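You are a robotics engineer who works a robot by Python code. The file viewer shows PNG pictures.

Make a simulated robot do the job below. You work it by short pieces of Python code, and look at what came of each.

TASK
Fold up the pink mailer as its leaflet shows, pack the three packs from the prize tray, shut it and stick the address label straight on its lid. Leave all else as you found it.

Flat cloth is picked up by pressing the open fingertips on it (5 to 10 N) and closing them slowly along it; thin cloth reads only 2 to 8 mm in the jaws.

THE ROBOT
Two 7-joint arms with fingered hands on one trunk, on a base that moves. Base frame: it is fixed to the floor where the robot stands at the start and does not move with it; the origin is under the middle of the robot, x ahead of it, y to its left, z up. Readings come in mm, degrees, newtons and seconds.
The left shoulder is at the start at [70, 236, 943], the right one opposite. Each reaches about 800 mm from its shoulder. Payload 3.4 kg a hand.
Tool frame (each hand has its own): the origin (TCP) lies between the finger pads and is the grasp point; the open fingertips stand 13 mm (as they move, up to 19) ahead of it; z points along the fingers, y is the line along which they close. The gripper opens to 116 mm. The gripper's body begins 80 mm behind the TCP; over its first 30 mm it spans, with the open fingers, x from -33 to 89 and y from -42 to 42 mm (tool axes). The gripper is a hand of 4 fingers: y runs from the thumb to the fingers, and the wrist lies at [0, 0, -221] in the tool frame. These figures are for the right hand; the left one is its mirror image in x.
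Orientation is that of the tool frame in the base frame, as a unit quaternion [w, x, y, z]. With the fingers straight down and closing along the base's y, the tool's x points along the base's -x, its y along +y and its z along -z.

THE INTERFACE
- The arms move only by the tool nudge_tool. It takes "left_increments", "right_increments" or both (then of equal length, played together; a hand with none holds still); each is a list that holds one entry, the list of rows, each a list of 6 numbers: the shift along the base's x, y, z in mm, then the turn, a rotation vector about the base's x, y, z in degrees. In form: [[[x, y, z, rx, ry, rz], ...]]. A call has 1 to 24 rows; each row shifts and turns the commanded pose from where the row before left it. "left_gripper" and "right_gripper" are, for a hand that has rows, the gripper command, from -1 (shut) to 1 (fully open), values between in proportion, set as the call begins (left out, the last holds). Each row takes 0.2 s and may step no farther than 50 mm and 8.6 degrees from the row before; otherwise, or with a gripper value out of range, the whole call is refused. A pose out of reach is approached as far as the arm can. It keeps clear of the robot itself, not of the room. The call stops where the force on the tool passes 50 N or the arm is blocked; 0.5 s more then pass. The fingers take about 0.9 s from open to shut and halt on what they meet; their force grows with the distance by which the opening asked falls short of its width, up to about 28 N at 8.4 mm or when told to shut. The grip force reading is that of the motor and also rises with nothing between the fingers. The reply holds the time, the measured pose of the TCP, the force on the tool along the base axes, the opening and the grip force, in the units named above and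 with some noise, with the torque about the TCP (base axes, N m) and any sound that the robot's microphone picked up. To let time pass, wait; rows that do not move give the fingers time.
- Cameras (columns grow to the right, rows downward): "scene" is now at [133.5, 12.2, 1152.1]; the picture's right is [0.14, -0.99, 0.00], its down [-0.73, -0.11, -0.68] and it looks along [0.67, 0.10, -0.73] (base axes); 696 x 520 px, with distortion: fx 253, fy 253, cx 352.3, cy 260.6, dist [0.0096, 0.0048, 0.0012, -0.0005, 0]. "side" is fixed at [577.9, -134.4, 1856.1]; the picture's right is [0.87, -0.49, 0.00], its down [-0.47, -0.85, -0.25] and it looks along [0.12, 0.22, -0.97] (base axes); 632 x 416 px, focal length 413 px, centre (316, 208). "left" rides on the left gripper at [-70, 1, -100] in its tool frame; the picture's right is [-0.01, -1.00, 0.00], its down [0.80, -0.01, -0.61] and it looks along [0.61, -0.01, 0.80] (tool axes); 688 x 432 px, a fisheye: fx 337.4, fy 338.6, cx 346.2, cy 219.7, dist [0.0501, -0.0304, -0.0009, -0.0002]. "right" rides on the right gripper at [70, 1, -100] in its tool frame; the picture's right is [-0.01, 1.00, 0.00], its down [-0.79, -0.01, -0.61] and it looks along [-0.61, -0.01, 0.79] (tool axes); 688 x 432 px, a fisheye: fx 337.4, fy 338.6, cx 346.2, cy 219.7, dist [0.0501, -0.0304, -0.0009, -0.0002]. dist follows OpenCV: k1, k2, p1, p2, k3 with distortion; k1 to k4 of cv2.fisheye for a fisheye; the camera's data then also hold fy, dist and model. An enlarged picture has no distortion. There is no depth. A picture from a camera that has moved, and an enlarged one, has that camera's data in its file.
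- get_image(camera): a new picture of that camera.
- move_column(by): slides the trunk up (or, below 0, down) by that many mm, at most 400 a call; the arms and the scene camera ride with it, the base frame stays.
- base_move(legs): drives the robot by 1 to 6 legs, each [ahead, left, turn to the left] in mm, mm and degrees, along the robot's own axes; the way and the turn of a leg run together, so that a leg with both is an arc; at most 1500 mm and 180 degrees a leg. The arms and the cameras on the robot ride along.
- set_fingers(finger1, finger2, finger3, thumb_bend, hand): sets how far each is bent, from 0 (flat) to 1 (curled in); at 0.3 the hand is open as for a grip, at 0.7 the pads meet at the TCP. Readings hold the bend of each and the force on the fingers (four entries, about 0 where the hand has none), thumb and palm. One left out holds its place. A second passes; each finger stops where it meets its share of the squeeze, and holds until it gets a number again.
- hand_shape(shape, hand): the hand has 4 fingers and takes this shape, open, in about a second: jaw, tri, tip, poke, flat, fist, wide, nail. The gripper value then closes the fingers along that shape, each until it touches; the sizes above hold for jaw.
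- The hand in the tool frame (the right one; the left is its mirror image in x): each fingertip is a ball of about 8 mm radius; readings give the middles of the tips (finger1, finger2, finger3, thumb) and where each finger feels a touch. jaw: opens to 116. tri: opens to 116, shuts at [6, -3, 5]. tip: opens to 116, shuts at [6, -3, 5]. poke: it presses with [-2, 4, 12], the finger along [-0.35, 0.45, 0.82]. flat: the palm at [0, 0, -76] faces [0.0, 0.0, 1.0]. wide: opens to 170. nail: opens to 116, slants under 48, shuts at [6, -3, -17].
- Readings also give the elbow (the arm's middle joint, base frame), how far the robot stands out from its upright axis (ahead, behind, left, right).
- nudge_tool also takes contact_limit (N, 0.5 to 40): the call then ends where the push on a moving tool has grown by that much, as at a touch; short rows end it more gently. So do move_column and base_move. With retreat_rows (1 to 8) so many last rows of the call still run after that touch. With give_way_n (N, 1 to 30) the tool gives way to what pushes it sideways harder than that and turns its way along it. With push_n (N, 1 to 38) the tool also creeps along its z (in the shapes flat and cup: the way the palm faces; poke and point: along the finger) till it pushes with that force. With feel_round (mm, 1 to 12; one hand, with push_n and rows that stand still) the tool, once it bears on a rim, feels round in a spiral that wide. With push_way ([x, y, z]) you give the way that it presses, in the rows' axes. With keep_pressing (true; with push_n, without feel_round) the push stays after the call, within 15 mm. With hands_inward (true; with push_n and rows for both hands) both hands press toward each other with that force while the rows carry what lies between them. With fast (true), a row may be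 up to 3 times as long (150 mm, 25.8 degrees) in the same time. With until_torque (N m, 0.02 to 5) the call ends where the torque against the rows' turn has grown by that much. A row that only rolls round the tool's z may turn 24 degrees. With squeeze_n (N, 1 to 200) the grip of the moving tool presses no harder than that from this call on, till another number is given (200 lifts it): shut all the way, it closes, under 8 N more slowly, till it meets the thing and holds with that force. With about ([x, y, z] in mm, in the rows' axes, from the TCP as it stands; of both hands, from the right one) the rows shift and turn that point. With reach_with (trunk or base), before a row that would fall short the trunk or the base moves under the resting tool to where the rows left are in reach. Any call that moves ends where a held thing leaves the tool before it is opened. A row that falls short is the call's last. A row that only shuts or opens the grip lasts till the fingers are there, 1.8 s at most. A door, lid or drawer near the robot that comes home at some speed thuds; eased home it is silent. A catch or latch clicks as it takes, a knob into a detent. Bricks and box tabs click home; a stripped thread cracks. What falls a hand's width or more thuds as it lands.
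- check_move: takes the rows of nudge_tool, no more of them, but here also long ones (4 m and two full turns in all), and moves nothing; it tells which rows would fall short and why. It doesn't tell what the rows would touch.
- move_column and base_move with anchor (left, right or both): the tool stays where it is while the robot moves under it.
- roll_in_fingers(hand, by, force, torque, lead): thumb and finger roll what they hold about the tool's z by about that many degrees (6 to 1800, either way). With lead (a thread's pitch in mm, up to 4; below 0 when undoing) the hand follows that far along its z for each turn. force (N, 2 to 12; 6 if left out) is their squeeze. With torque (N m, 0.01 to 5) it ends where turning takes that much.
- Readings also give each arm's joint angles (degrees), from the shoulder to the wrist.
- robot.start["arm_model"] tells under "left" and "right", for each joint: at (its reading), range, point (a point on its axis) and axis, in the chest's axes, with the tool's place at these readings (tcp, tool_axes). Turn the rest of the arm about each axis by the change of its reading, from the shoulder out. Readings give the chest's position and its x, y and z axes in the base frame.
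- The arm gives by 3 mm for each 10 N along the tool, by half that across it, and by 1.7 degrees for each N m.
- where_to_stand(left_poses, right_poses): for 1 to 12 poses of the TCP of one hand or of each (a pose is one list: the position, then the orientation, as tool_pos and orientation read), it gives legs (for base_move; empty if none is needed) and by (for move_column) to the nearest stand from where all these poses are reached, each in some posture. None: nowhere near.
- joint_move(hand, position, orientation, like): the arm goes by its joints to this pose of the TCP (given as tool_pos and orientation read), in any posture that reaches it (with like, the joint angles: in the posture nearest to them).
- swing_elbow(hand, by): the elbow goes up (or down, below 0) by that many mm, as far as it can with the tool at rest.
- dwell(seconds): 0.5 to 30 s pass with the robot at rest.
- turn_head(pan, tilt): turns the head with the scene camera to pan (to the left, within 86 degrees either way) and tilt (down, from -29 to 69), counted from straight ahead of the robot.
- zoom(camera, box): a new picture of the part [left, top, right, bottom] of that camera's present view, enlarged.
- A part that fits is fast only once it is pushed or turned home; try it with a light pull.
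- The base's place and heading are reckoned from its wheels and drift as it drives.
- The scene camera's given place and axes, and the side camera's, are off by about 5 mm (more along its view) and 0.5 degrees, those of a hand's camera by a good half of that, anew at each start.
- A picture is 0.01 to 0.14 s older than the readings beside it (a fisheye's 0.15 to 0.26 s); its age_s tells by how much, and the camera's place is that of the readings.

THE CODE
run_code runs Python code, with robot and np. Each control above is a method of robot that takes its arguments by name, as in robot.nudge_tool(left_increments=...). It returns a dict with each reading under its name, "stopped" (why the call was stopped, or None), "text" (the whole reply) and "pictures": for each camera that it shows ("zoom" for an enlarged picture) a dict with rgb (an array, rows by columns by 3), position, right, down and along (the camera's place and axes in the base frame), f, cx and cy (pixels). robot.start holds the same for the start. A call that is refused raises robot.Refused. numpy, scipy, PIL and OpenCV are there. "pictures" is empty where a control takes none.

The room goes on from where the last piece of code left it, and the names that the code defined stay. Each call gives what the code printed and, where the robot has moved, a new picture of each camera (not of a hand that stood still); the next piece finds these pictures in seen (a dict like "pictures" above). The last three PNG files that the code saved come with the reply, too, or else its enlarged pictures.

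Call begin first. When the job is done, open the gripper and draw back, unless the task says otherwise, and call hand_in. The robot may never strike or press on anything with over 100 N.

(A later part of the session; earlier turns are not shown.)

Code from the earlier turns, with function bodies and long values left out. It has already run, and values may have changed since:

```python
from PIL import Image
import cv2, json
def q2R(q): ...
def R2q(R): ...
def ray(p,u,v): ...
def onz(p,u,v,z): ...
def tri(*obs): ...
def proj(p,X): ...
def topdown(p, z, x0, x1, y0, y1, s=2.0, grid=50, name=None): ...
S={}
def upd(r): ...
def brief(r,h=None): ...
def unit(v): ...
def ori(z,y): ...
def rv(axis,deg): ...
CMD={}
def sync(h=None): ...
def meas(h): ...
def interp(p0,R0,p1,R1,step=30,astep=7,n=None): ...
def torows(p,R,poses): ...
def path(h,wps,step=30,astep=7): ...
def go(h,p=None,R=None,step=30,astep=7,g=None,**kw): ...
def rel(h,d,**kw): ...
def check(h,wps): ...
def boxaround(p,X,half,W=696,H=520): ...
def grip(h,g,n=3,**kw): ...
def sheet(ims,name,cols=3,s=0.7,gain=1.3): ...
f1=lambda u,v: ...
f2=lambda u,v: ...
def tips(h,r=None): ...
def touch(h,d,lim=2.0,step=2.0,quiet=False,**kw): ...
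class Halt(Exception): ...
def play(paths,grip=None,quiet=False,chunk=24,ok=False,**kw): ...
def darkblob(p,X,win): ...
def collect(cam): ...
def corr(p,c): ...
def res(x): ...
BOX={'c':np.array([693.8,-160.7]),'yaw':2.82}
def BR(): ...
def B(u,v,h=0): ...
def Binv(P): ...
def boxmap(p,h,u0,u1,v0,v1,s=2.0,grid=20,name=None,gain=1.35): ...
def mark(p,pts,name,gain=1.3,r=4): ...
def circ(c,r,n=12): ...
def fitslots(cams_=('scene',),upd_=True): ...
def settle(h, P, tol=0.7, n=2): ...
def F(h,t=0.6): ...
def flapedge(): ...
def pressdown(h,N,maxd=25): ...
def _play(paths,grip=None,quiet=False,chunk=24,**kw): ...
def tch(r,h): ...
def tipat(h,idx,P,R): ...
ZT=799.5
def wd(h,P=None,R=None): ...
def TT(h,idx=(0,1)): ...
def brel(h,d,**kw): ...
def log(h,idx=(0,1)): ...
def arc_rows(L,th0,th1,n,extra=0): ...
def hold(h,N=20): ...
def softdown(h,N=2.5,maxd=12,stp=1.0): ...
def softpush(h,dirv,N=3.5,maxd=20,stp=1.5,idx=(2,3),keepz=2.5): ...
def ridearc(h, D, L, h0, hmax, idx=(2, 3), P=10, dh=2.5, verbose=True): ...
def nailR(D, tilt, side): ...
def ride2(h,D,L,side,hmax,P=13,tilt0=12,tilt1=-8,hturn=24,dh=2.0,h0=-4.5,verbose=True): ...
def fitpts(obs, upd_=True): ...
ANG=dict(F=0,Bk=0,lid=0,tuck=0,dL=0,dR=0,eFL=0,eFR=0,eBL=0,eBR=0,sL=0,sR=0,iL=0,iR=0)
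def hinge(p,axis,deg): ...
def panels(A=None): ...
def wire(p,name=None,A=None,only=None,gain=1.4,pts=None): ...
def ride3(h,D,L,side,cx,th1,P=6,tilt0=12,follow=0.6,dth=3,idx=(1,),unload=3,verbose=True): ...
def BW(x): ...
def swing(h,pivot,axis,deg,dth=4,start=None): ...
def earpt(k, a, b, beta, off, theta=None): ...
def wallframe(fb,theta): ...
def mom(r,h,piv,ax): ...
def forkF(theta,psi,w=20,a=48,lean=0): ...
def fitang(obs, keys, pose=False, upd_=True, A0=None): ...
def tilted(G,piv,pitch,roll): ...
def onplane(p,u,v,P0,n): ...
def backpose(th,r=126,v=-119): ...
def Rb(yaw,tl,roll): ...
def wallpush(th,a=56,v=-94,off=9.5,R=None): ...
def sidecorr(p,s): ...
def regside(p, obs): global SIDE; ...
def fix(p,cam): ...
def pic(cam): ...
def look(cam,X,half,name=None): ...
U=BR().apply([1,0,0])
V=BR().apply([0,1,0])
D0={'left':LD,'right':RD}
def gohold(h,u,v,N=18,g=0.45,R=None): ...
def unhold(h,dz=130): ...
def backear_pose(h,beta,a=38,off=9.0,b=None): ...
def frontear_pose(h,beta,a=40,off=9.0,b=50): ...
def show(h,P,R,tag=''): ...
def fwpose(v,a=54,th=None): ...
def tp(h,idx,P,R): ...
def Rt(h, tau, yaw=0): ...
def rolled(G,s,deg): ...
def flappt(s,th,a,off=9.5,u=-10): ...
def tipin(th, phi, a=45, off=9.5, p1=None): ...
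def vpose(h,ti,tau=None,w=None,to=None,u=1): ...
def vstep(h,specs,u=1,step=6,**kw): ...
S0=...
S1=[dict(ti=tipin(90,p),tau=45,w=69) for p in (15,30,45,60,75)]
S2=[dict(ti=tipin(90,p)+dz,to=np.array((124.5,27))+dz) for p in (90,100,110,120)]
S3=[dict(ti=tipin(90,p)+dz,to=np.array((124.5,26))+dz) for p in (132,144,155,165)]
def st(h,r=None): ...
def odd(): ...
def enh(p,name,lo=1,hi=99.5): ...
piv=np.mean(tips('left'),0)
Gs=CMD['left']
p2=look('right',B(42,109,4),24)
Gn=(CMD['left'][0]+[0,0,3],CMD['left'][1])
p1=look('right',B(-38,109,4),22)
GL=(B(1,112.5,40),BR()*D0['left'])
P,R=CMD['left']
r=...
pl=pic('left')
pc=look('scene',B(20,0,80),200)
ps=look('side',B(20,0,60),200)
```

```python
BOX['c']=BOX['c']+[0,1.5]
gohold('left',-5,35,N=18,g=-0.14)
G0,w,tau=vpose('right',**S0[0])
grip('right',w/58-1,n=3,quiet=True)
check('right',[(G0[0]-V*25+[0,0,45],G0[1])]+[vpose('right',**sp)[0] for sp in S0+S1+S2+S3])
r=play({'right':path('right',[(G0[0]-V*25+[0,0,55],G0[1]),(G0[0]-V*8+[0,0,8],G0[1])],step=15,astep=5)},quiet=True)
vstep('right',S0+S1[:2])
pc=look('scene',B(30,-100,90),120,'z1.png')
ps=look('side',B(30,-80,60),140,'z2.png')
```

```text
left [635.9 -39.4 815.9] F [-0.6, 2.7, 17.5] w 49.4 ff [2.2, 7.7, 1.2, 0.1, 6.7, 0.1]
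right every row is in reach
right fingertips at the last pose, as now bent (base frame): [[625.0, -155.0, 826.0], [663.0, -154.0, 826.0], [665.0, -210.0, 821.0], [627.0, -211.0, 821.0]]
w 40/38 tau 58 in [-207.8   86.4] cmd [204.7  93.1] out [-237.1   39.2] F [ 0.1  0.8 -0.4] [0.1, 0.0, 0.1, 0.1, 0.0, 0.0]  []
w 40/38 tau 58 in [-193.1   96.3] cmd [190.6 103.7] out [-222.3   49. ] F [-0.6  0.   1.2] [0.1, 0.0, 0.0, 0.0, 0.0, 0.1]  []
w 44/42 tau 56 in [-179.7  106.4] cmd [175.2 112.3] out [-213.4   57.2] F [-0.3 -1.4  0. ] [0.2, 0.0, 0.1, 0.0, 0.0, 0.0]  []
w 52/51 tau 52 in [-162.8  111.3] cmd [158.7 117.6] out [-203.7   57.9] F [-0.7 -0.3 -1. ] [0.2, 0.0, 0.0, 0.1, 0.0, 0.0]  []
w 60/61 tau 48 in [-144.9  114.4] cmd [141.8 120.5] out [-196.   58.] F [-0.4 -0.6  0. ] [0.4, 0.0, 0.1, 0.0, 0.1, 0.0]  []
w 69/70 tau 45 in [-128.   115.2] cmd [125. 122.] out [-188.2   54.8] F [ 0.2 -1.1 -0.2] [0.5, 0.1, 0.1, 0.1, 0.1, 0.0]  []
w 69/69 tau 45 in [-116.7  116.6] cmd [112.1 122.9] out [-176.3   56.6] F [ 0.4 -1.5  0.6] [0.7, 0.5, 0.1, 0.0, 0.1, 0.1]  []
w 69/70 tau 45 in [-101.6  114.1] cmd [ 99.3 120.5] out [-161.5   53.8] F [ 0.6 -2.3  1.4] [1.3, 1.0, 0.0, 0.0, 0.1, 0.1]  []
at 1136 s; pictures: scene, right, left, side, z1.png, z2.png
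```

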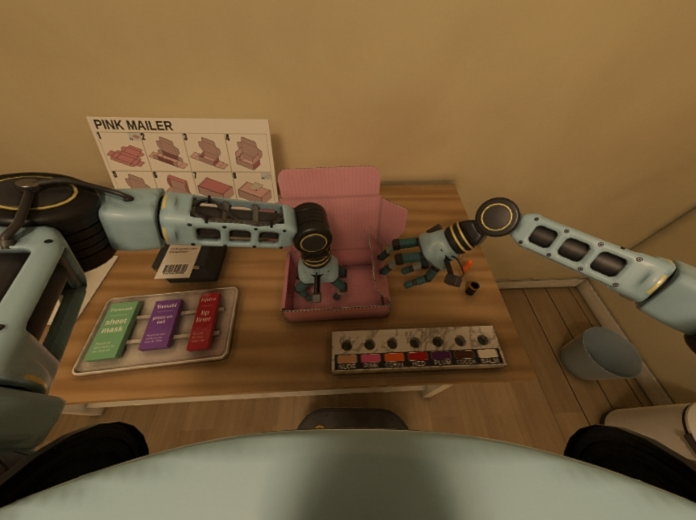

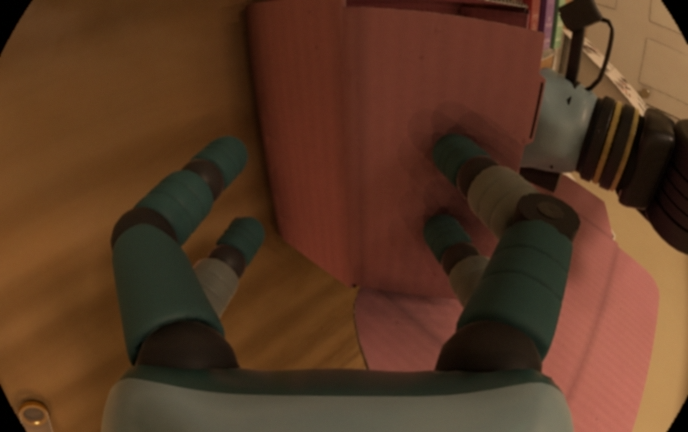

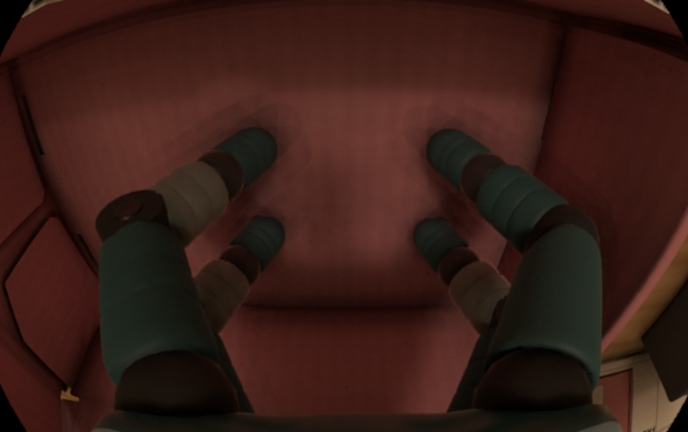

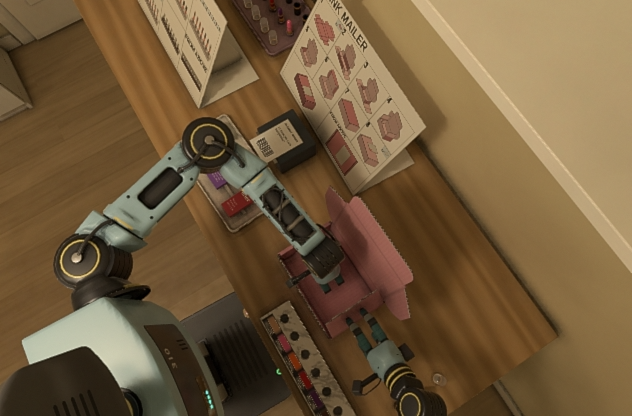

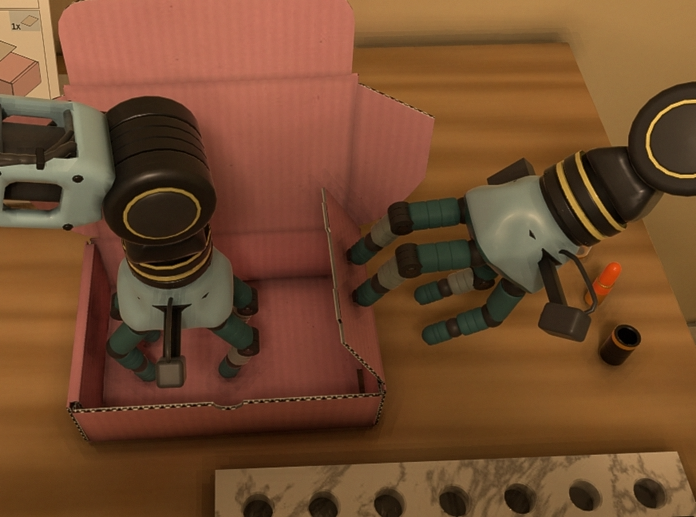

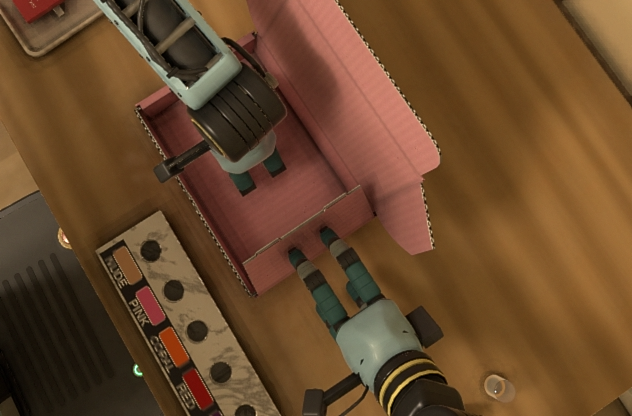

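```python
dz=np.array([-1.5,4.0])
Sx=[dict(ti=tipin(90,p)+dz,tau=45,w=69) for p in (45,60,75)]+[dict(ti=tipin(90,p)+dz,to=np.array((124.5,27))+dz) for p in (92,106,120,132,144)]
vstep('right',Sx)
pl2=look('left',B(0,-100,15),80,'z1.png')
pc=look('scene',B(0,-90,30),100,'z2.png')
```

```text
w 69/70 tau 45 in [-88.7 113.9] cmd [ 86. 119.] out [-148.2   53.4] F [ 1.2 -1.5  0.9] [0.7, 1.8, 0.0, 0.0, 0.0, 0.0]  []
w 69/69 tau 45 in [-77.9 104.6] cmd [ 76.  110.7] out [-137.6   44.6] F [-1.4 -0.6  1.2] [1.7, 0.3, 0.0, 0.0, 0.0, 0.1]  []
w 69/69 tau 45 in [-72.7  93.4] cmd [ 68.4 100.3] out [-131.4   33.5] F [-0.4 -2.4  2.1] [1.4, 1.2, 0.0, 0.1, 0.0, 0.0]  []
w 66/68 tau 43 in [-64.8  82.4] cmd [63.3 86.6] out [-125.7   24. ] F [ 0.2 -2.2  2.4] [0.6, 1.2, 0.0, 0.1, 0.1, 0.1]  []
w 59/53 tau 36 in [-67.5  68.1] cmd [62.1 74.7] out [-123.3   28.3] F [ 0.1 -2.   1.5] [0.8, 0.9, 0.5, 0.1, 0.4, 0.0]  []
w 51/48 tau 28 in [-69.2  56.8] cmd [63.8 63. ] out [-124.7   26.6] F [ 0.1 -1.2  2.5] [0.7, 0.8, 0.5, 0.0, 0.1, 0.0]  []
w 44/43 tau 22 in [-70.1  48.3] cmd [67.4 53.5] out [-123.3   26.4] F [-0.3  0.3  3. ] [1.2, 1.1, 0.6, 0.0, 0.0, 0.0]  []
w 36/31 tau 16 in [-82.5  39.3] cmd [72.7 45. ] out [-122.7   27.7] F [ 0.1 -1.7  0.7] [1.2, 1.4, 2.7, 0.0, 1.8, 0.0]  []
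at 1148 s; pictures: scene, right, side, z1.png, z2.png
```

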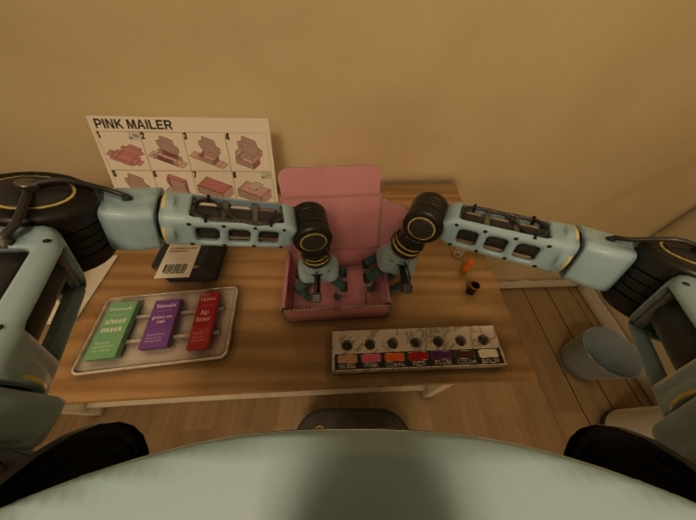

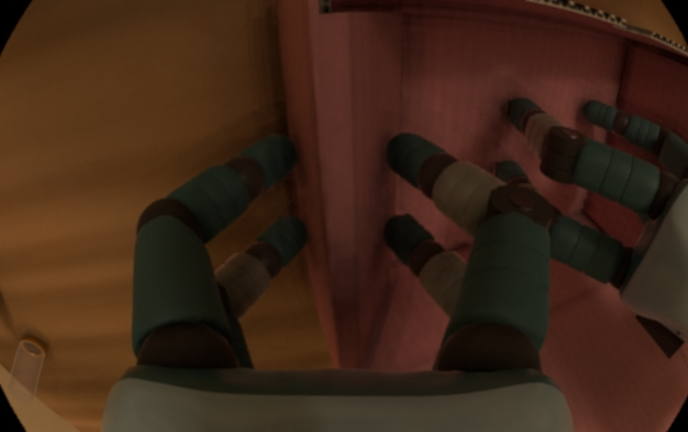

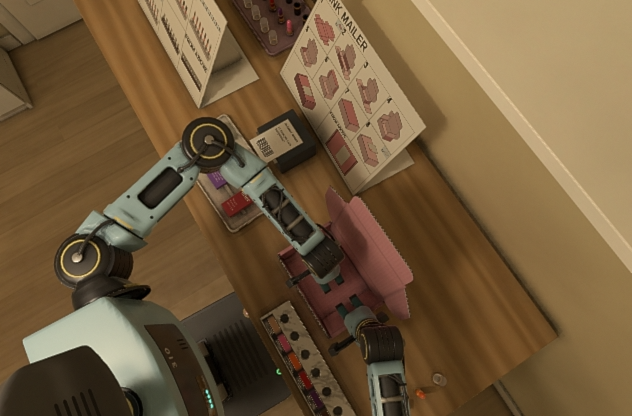

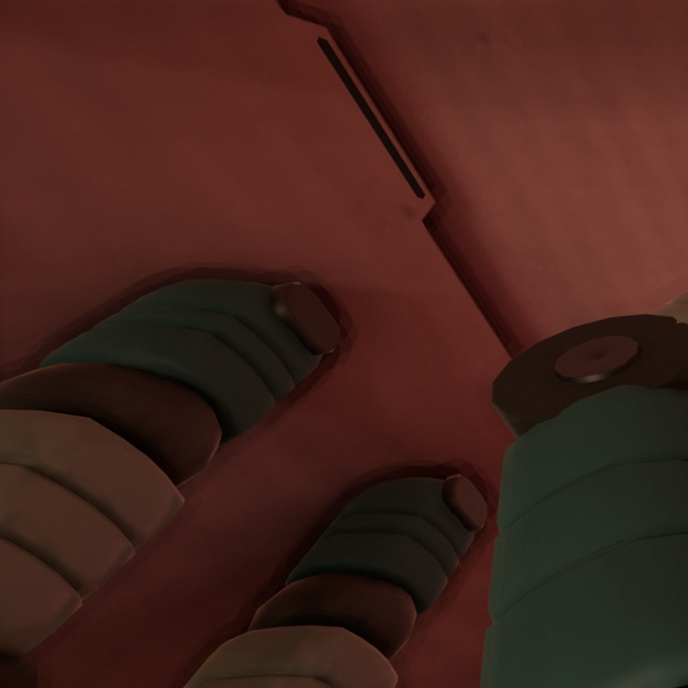

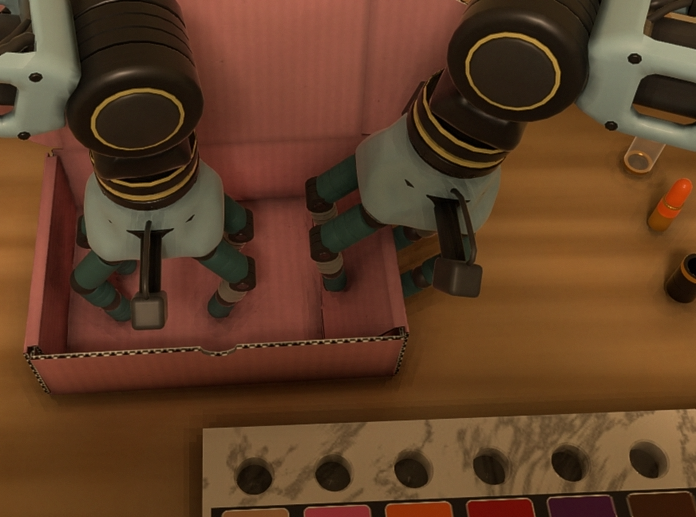

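```python
def spec(to,tau,w):
    t=np.radians(tau); return dict(ti=np.array(to)+(w+16)*np.array([-np.cos(t),np.sin(t)]),tau=tau,w=w)
vstep('right',[spec((123,31),12,27),spec((123,32.5),12,20),spec((123,33),13,13),spec((123,33),13,6)])
pl2=look('left',B(0,-105,10),75); enh(pl2,'z1.png')
```

```text
w 27/24 tau 12 in [-89.2  34.4] cmd [80.9 39.9] out [-122.5   26.6] F [-0.1 -1.8  4.4] [3.2, 3.0, 3.8, 0.0, 2.9, 0.1]  []
w 20/24 tau 12 in [-89.3  34.8] cmd [87.8 40. ] out [-121.5   28.4] F [ 2.1  1.4 -0.2] [9.5, 9.8, 9.6, 0.0, 8.1, 0.0]  []
w 13/21 tau 13 in [-98.7  33.7] cmd [94.7 39.5] out [-121.6   27.1] F [ 1.4  1.8 -1. ] [14.3, 14.1, 16.1, 0.0, 11.7, 0.0]  []
w 6/18 tau 13 in [-102.3   33.9] cmd [101.6  37.9] out [-120.9   29.6] F [ 1.1  6.9 -0.3] [19.6, 19.4, 17.9, 0.0, 14.6, 0.0]  []
at 1151 s; pictures: scene, right, side, z1.png
```

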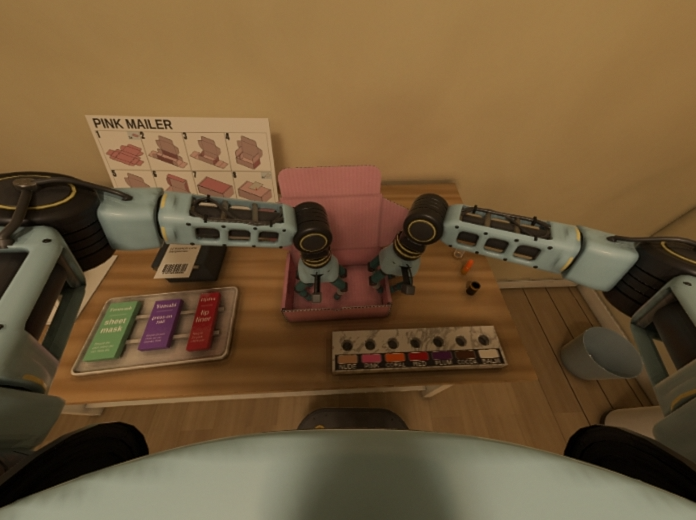

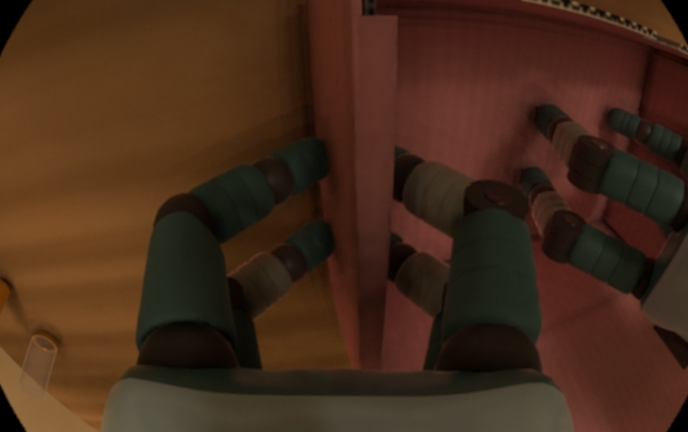

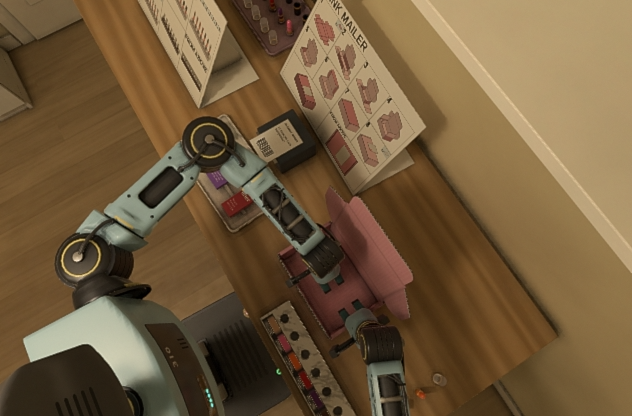

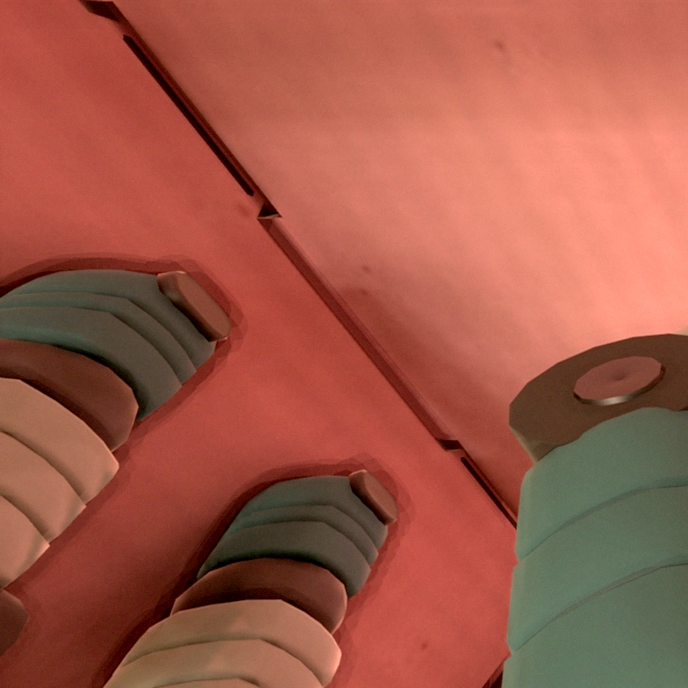

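```python
piv=np.mean(tips('right'),0); Gs=CMD['right']
for d,dn in ((4,0),(8,1),(12,2.5),(14,4.5)):
    q=rv(U,-d)
    Gn=(piv+q.apply(Gs[0]-piv)-[0,0,dn]+V*2.5,q*Gs[1])
    r=play({'right':path('right',[Gn])+[Gn]},quiet=True,ok=True); st('right',r)
Gn=(CMD['right'][0]+[0,0,1.5],CMD['right'][1])
for w in (14,19,26,40):
    r=play({'right':[Gn]*3},grip={'right':w/58-1},quiet=True,ok=True); st('right',r)
p1=look('left',B(-38,-109,4),22); enh(p1,'z1.png')
```

```text
w 18 in [-102.1   33. ] out [-120.9   30.2] F [0.9 2.2 0.1] M [0.02, -0.02, -0.05] [17.5, 18.3, 18.2, 0.1, 15.1, 0.1]  []
w 19 in [-101.8   32.9] out [-120.7   31.4] F [-1.4  1.1 -0.2] M [0.08, 0.04, -0.11] [19.0, 18.7, 20.2, 0.0, 15.5, 0.1]  []
w 19 in [-102.1   31.6] out [-121.1   31.6] F [0.2 1.2 1.7] M [0.09, -0.05, -0.09] [20.0, 20.5, 22.2, 0.1, 16.7, 0.0]  []
w 19 in [-102.5   30.3] out [-122.    29.6] F [-1.5  0.2  6.2] M [0.09, 0.0, -0.1] [21.1, 20.1, 23.0, 0.0, 17.8, 0.1]  []
w 19 in [-102.7   29.5] out [-122.1   29.1] F [-1.5  1.5  3.4] M [0.08, 0.03, -0.1] [9.5, 8.8, 11.4, 0.0, 6.9, 0.0]  ['heard: click, click, click, click']
w 20 in [-101.2   29.3] out [-123.5   28.7] F [-1.3 -0.3  3.2] M [-0.02, 0.0, 0.03] [1.8, 1.8, 1.8, 0.1, 2.4, 0.0]  ['heard: click, click']
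w 24 in [-98.8  29.1] out [-124.8   28.6] F [0.1 0.2 0.1] M [0.0, -0.01, -0.04] [0.2, 0.1, 0.3, 0.0, 0.0, 0.0]  []
w 40 in [-83.7  25.8] out [-138.7   26.8] F [0.2 0.1 0.4] M [0.01, 0.02, 0.01] [0.0, 0.0, 0.0, 0.0, 0.0, 0.1]  []
at 1159 s; pictures: scene, right, side, z1.png
```

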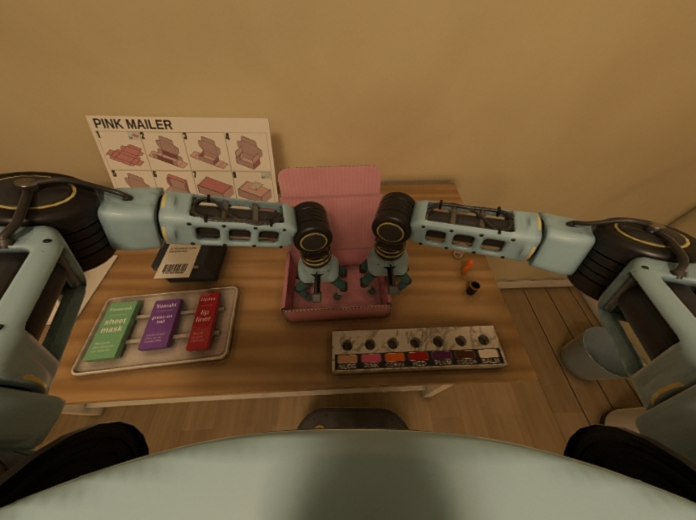

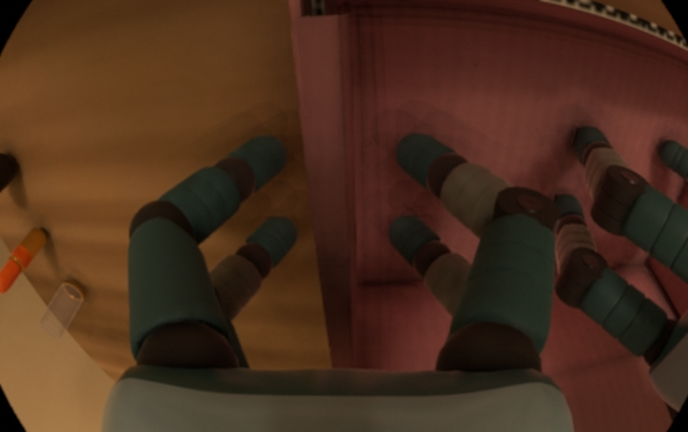

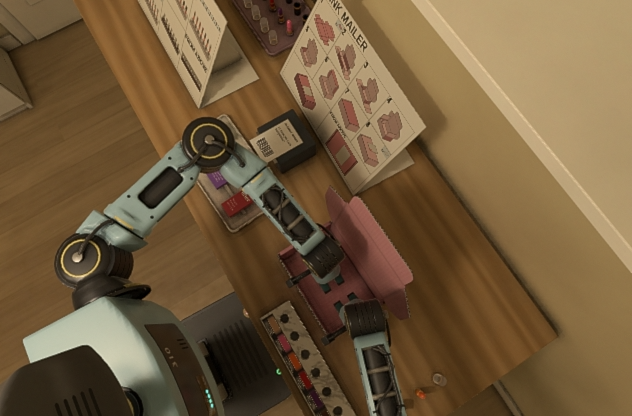

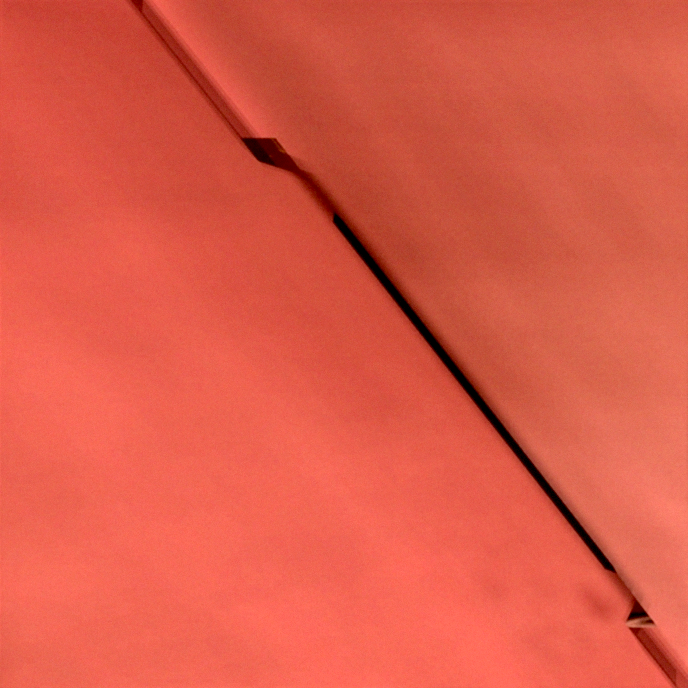

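```python
ANG['sR']=90; ANG['iR']=180
P,R=CMD['right']
r=play({'right':path('right',[(P+[0,0,70],R),(B(-15,-130,160),BR()*D0['right']),(B(-30,-260,210),BR()*D0['right'])],step=20)},quiet=True); print(odd())
unhold('left'); print(odd())
r=play({'left':path('left',[(B(-5,0,140),BR()*D0['left'])],step=20)},quiet=True)
ims=[]
for u,v in ((-38,109),(41,109),(-38,-109),(41,-109)):
    p=look('left',B(u,v,4),26); a=p['rgb'].astype(float); l,h_=np.percentile(a,1),np.percentile(a,99.5)
    ims.append(cv2.resize((np.clip((a-l)/(h_-l),0,1)**0.75*255).astype(np.uint8),(400,400)))
Image.fromarray(np.vstack([np.hstack(ims[:2]),np.hstack(ims[2:])])).save('tabs.png')
pc=look('scene',[555,315,820],190,'z1.png')
ps=look('side',[555,315,820],190,'z2.png')
```

```text
['left_still pressing with: 18']
[]
at 1167 s; pictures: scene, right, left, side, tabs.png, z1.png, z2.png
```

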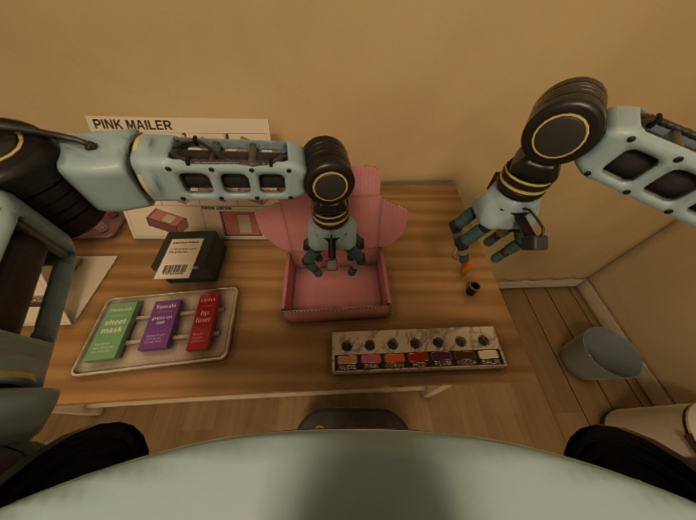

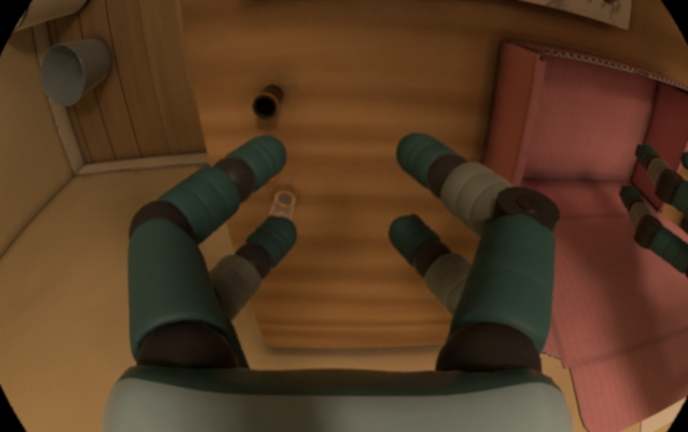

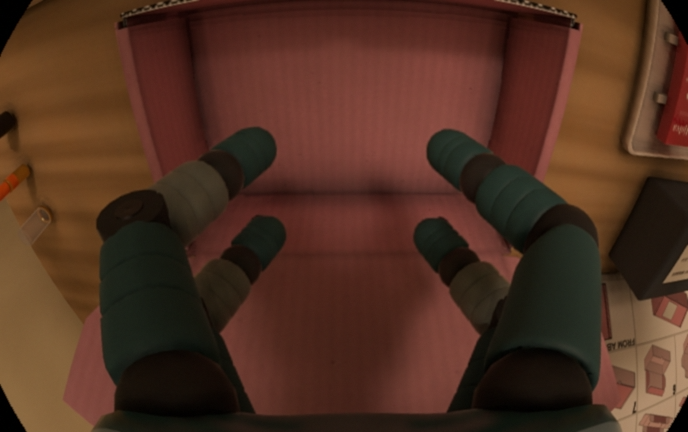

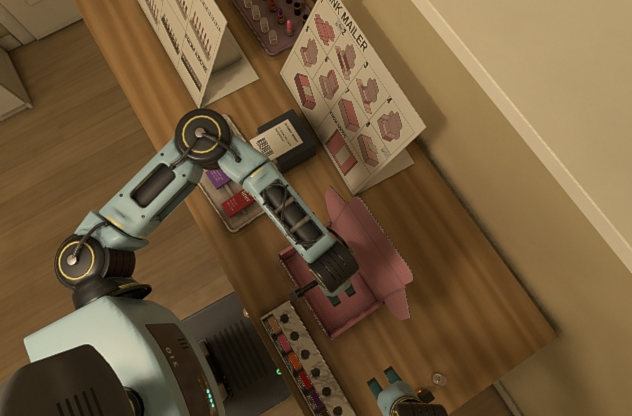

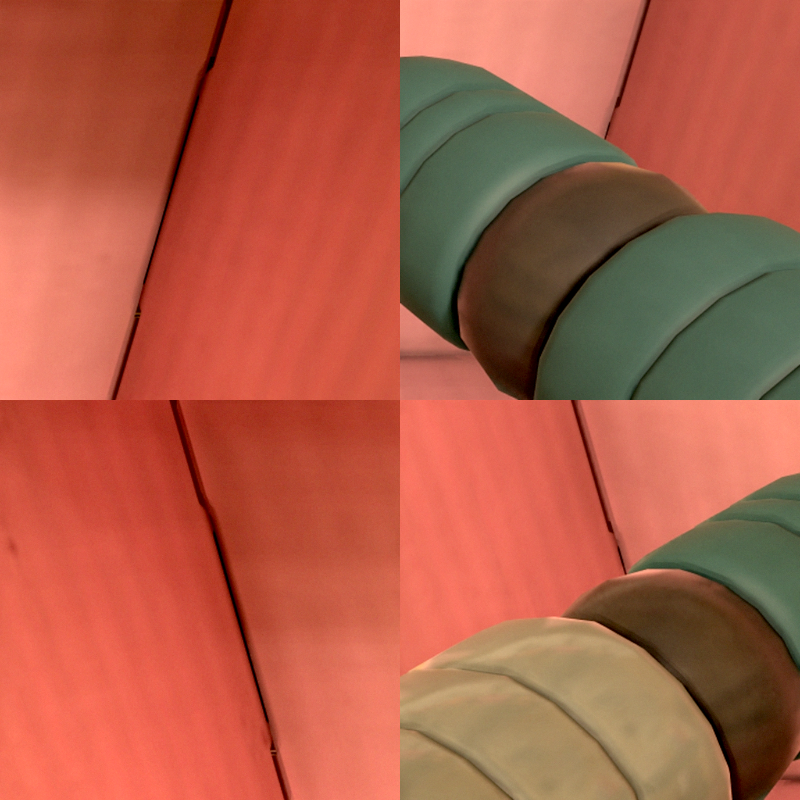

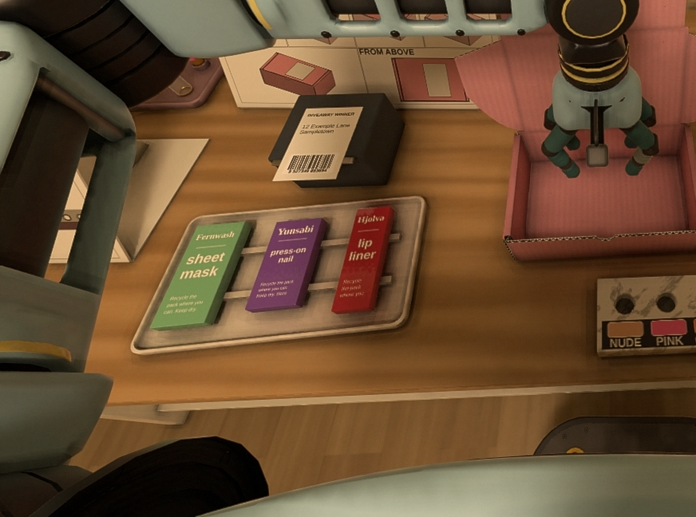

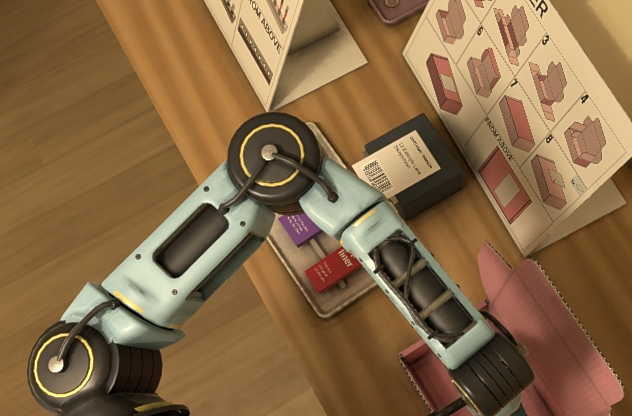

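```python
wl=[(B(-40,100,190),D0['left']),(np.array([590,300,985.]),D0['left'])]
check('left',wl)
r=play({'left':path('left',wl,step=25)},grip={'left':1},quiet=True)
upd(robot.dwell(seconds=0.5))
pl=pic('left')
a=cv2.resize(np.clip(pl['rgb']*1.35,0,255).astype(np.uint8),None,fx=2,fy=2,interpolation=cv2.INTER_CUBIC); Image.fromarray(a).save('l2.png')
topdown(pl,832,450,680,150,480,s=3,grid=20,name='td_l.png')
pc=look('scene',[555,315,820],160)
topdown(pc,832,450,680,150,480,s=3,grid=20,name='td_c.png')
```

```text
left every row is in reach
left fingertips at the last pose, as now bent (base frame): [[570.0, 268.0, 974.0], [608.0, 268.0, 974.0], [608.0, 334.0, 974.0], [570.0, 334.0, 974.0]]
at 1172 s; pictures: scene, left, side, l2.png, td_l.png, td_c.png
```

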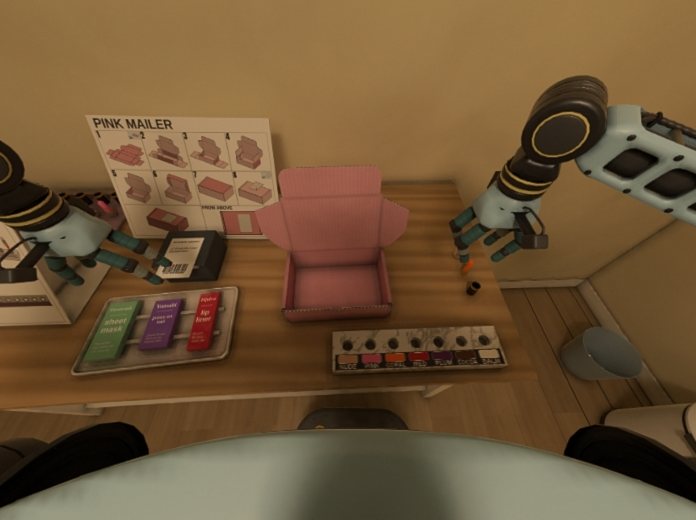

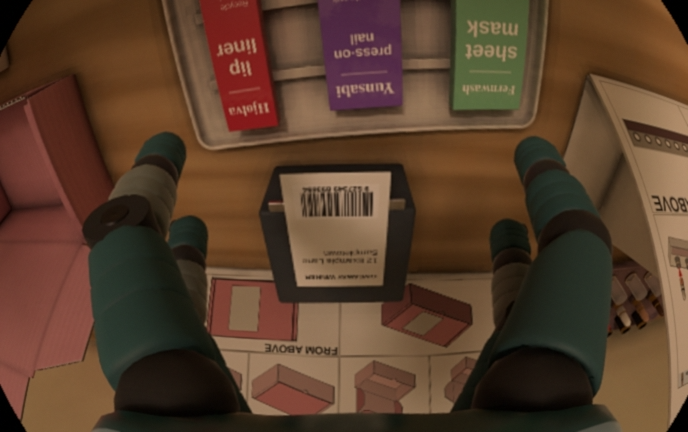

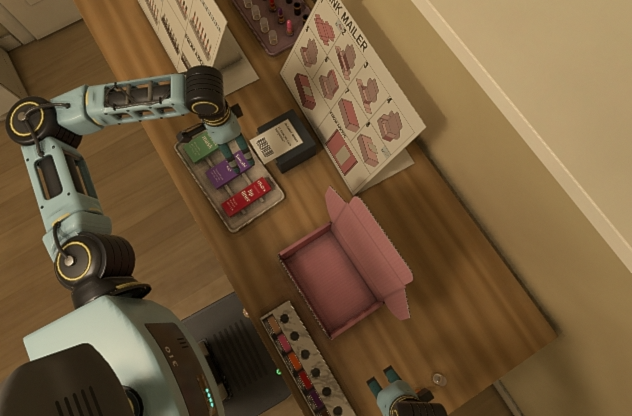

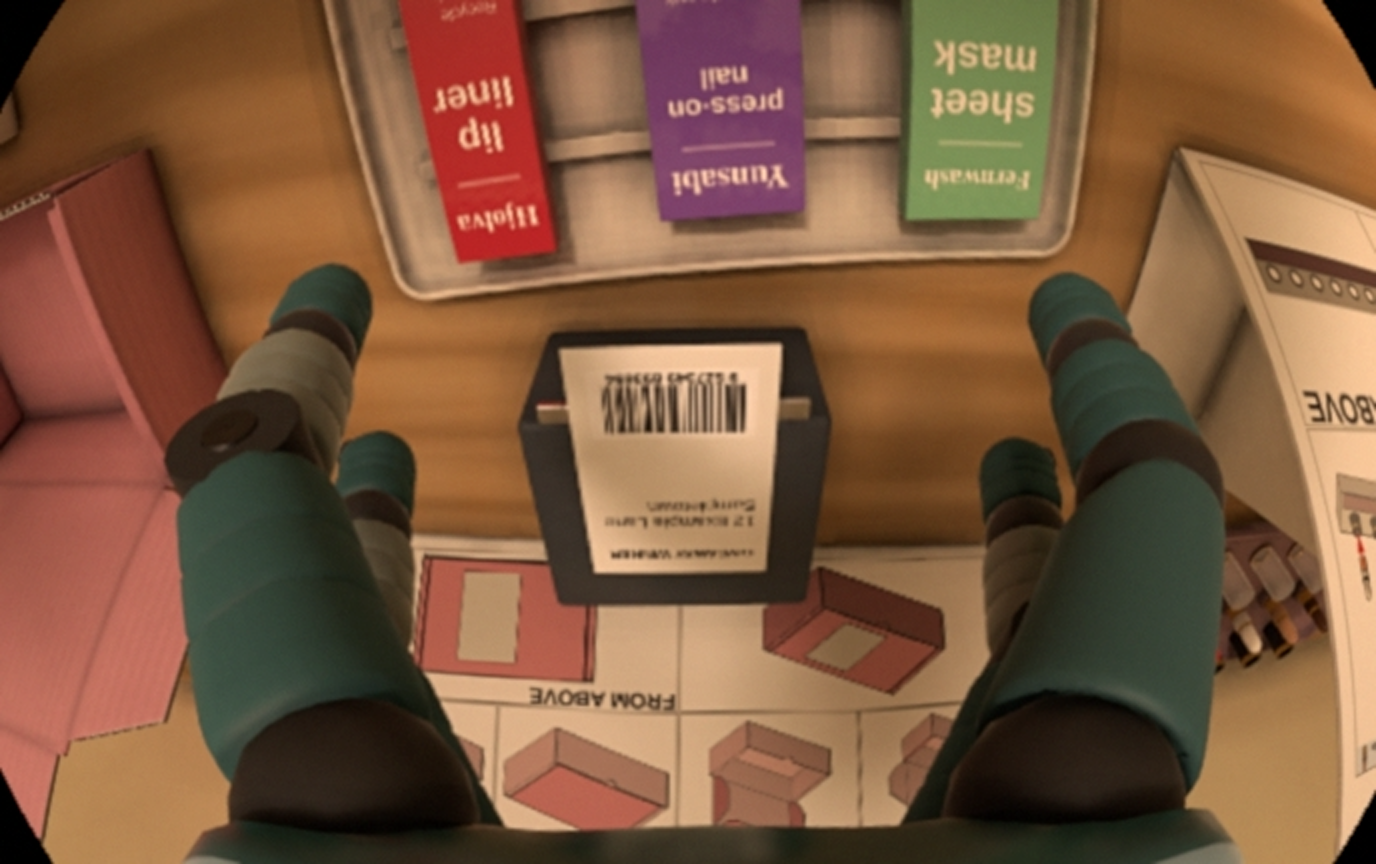

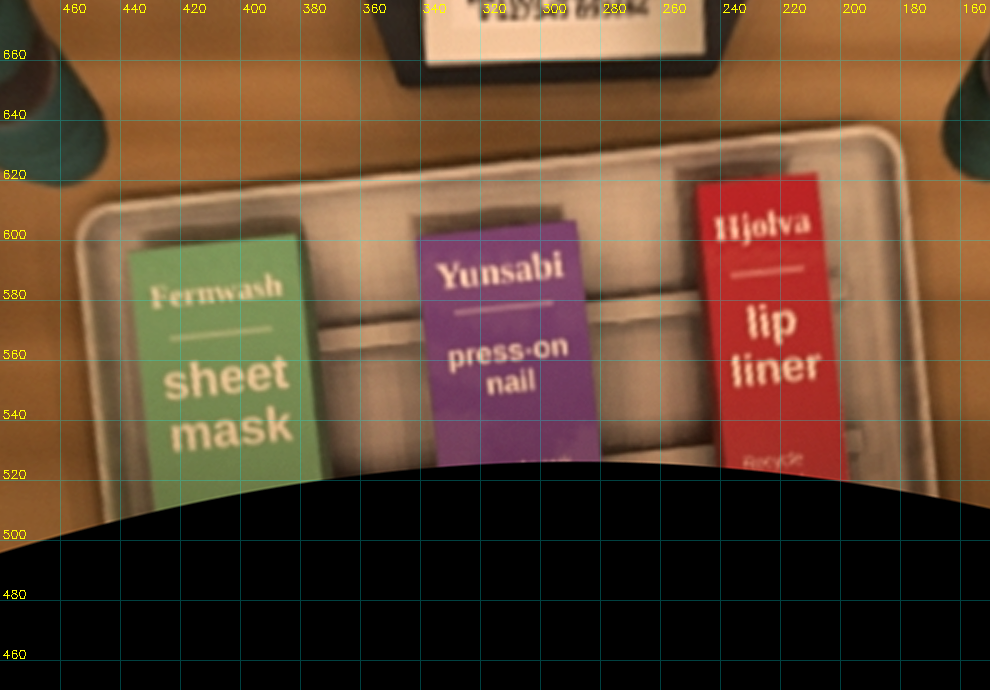

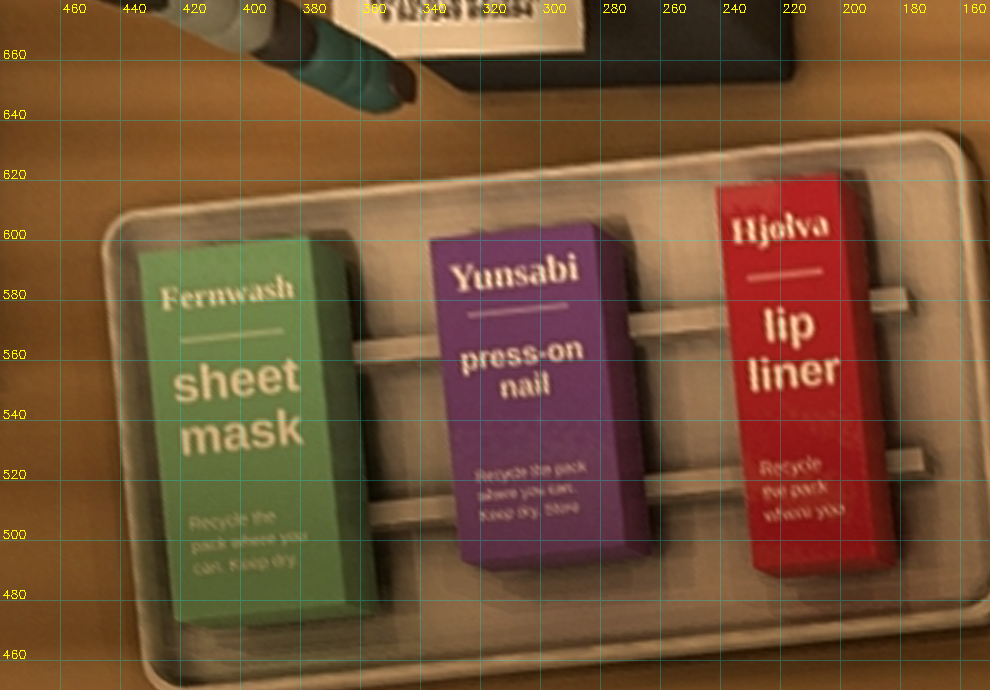

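```python
def px(p,X): return proj(p,X)[0]
TL={'g':[(598,437),(602,381)],'p':[(602,341),(606.5,288)],'r':[(619,247.5),(622.5,207.5)]}
TC={'g':[(596,433.5),(601,377),(478,365),(473.5,422)],'p':[(600,336.5),(605.5,283),(498.5,273),(493,326)],'r':[(618,241.5),(622,201),(494,189),(491,229)]}
PK={}
for k in 'gpr':
    zs=[]
    for a,b in zip(TL[k],TC[k]):
        t=tri((pl,*px(pl,[*a,832])),(pc,*px(pc,[*b,832]))); print(k,t); zs.append(t[0][2])
    z=np.mean(zs)
    C=np.array([onz(pc,*px(pc,[*b,832]),z) for b in TC[k]])
    d=(C[0]+C[1]-C[2]-C[3])/2; w=(C[0]+C[3]-C[1]-C[2])/2
    PK[k]=dict(c=C.mean(0),L=np.linalg.norm(d),W=np.linalg.norm(w),yaw=np.degrees(np.arctan2(d[1],d[0])),C=C)
    print(k,{a:np.round(b,1) for a,b in PK[k].items() if a!='C'})
ps=look('side',[555,300,820],130)
mark(ps,np.vstack([PK[k]['C'] for k in 'gpr']),'m1.png')
pz=look('scene',[490,300,815],120,'z1.png')
```

```text
g (array([600.3, 441.9, 823.6]), [0.4, 0.4])
g (array([604.4, 383.4, 824.9]), [0.0, 0.0])
g {'c': array([540. , 406.7, 824.2]), 'L': np.float64(125.1), 'W': np.float64(57.8), 'yaw': np.float64(5.5)}
p (array([603.9, 342.3, 825. ]), [0.5, 0.5])
p (array([608.7, 287.7, 825.5]), [0.0, 0.0])
p {'c': array([551.9, 309.8, 825.2]), 'L': np.float64(108.8), 'W': np.float64(54.2), 'yaw': np.float64(5.5)}
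r (array([621.7, 246.1, 825. ]), [0.1, 0.1])
r (array([625.5, 204.9, 825.2]), [0.1, 0.1])
r {'c': array([559. , 219.3, 825.1]), 'L': np.float64(129.7), 'W': np.float64(40.9), 'yaw': np.float64(5.5)}
at 1172 s; pictures: m1.png, z1.png
```

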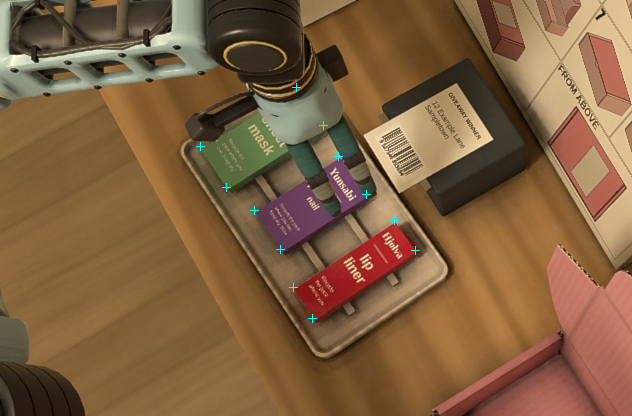

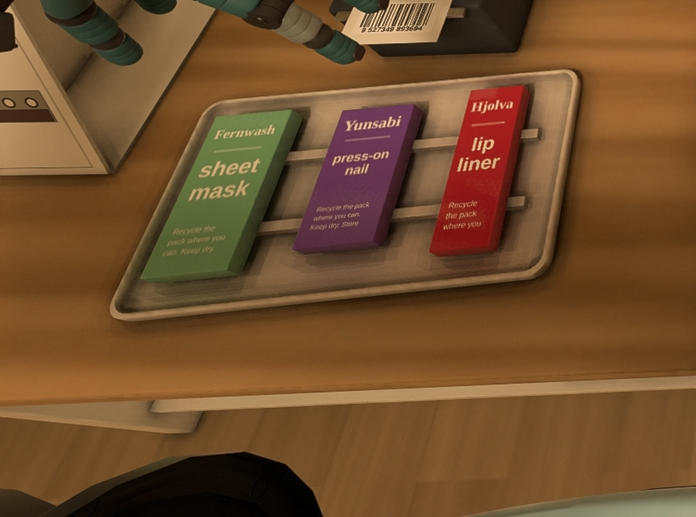

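```python
def packedges(p,k,z=825.0,span=(-15,45)):
    # sample colour across the pack in its own frame, return edges (left,right) at several stations and the back end
    pk=PK[k]; q=rv([0,0,1],pk['yaw']); out=[]
    def ispack(X):
        uv=proj(p,X); c=cv2.remap(p['rgb'].astype(np.float32),uv[:,0].astype(np.float32)[None],uv[:,1].astype(np.float32)[None],cv2.INTER_LINEAR)[0]
        r_,g_,b_=c.T
        return {'g':g_/(r_+1)>1.0,'p':b_/(g_+1)>1.1,'r':r_/(g_+1)>3.0}[k]
    ys=np.arange(-45,45,0.2)
    for a in np.arange(span[0],span[1],6):
        X=np.array([*pk['c'][:2],z])+q.apply(np.c_[np.full_like(ys,a),ys,0*ys]); m=ispack(X)
        if m.sum()>20: out.append((a,ys[m].min(),ys[m].max()))
    xs=np.arange(30,80,0.2); e=[]
    for b in (-12,0,12):
        X=np.array([*pk['c'][:2],z])+q.apply(np.c_[xs,np.full_like(xs,b),0*xs]); m=ispack(X)
        if m.sum(): e.append(xs[m].max())
    return np.array(out),np.round(e,1)
def above(k,h=85):
    pk=PK[k]; R=rv([0,0,1],pk['yaw'])*D0['left']
    return (np.array([*pk['c'][:2],ZT+h]),R)
G=above('g')
r=play({'left':path('left',[(G[0]+[0,0,60],G[1]),G],step=25)},grip={'left':1},quiet=True); upd(robot.dwell(seconds=0.5))
pl=pic('left'); print(*packedges(pl,'g'),S['left_tool_pos'])
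```

```text
[[-15.  -30.   27.2]
 [ -9.  -30.   27. ]
 [ -3.  -30.   27.2]
 [  3.  -30.   27.2]
 [  9.  -30.   27.2]
 [ 15.  -30.   27.4]
 [ 21.  -29.8  27.4]
 [ 27.  -30.   27.4]
 [ 33.  -29.6  27.4]
 [ 39.  -29.4  27.4]] [59.8 60.2 60.2] [538.8, 404.9, 877.1]
at 1175 s; pictures: scene, left, side
```

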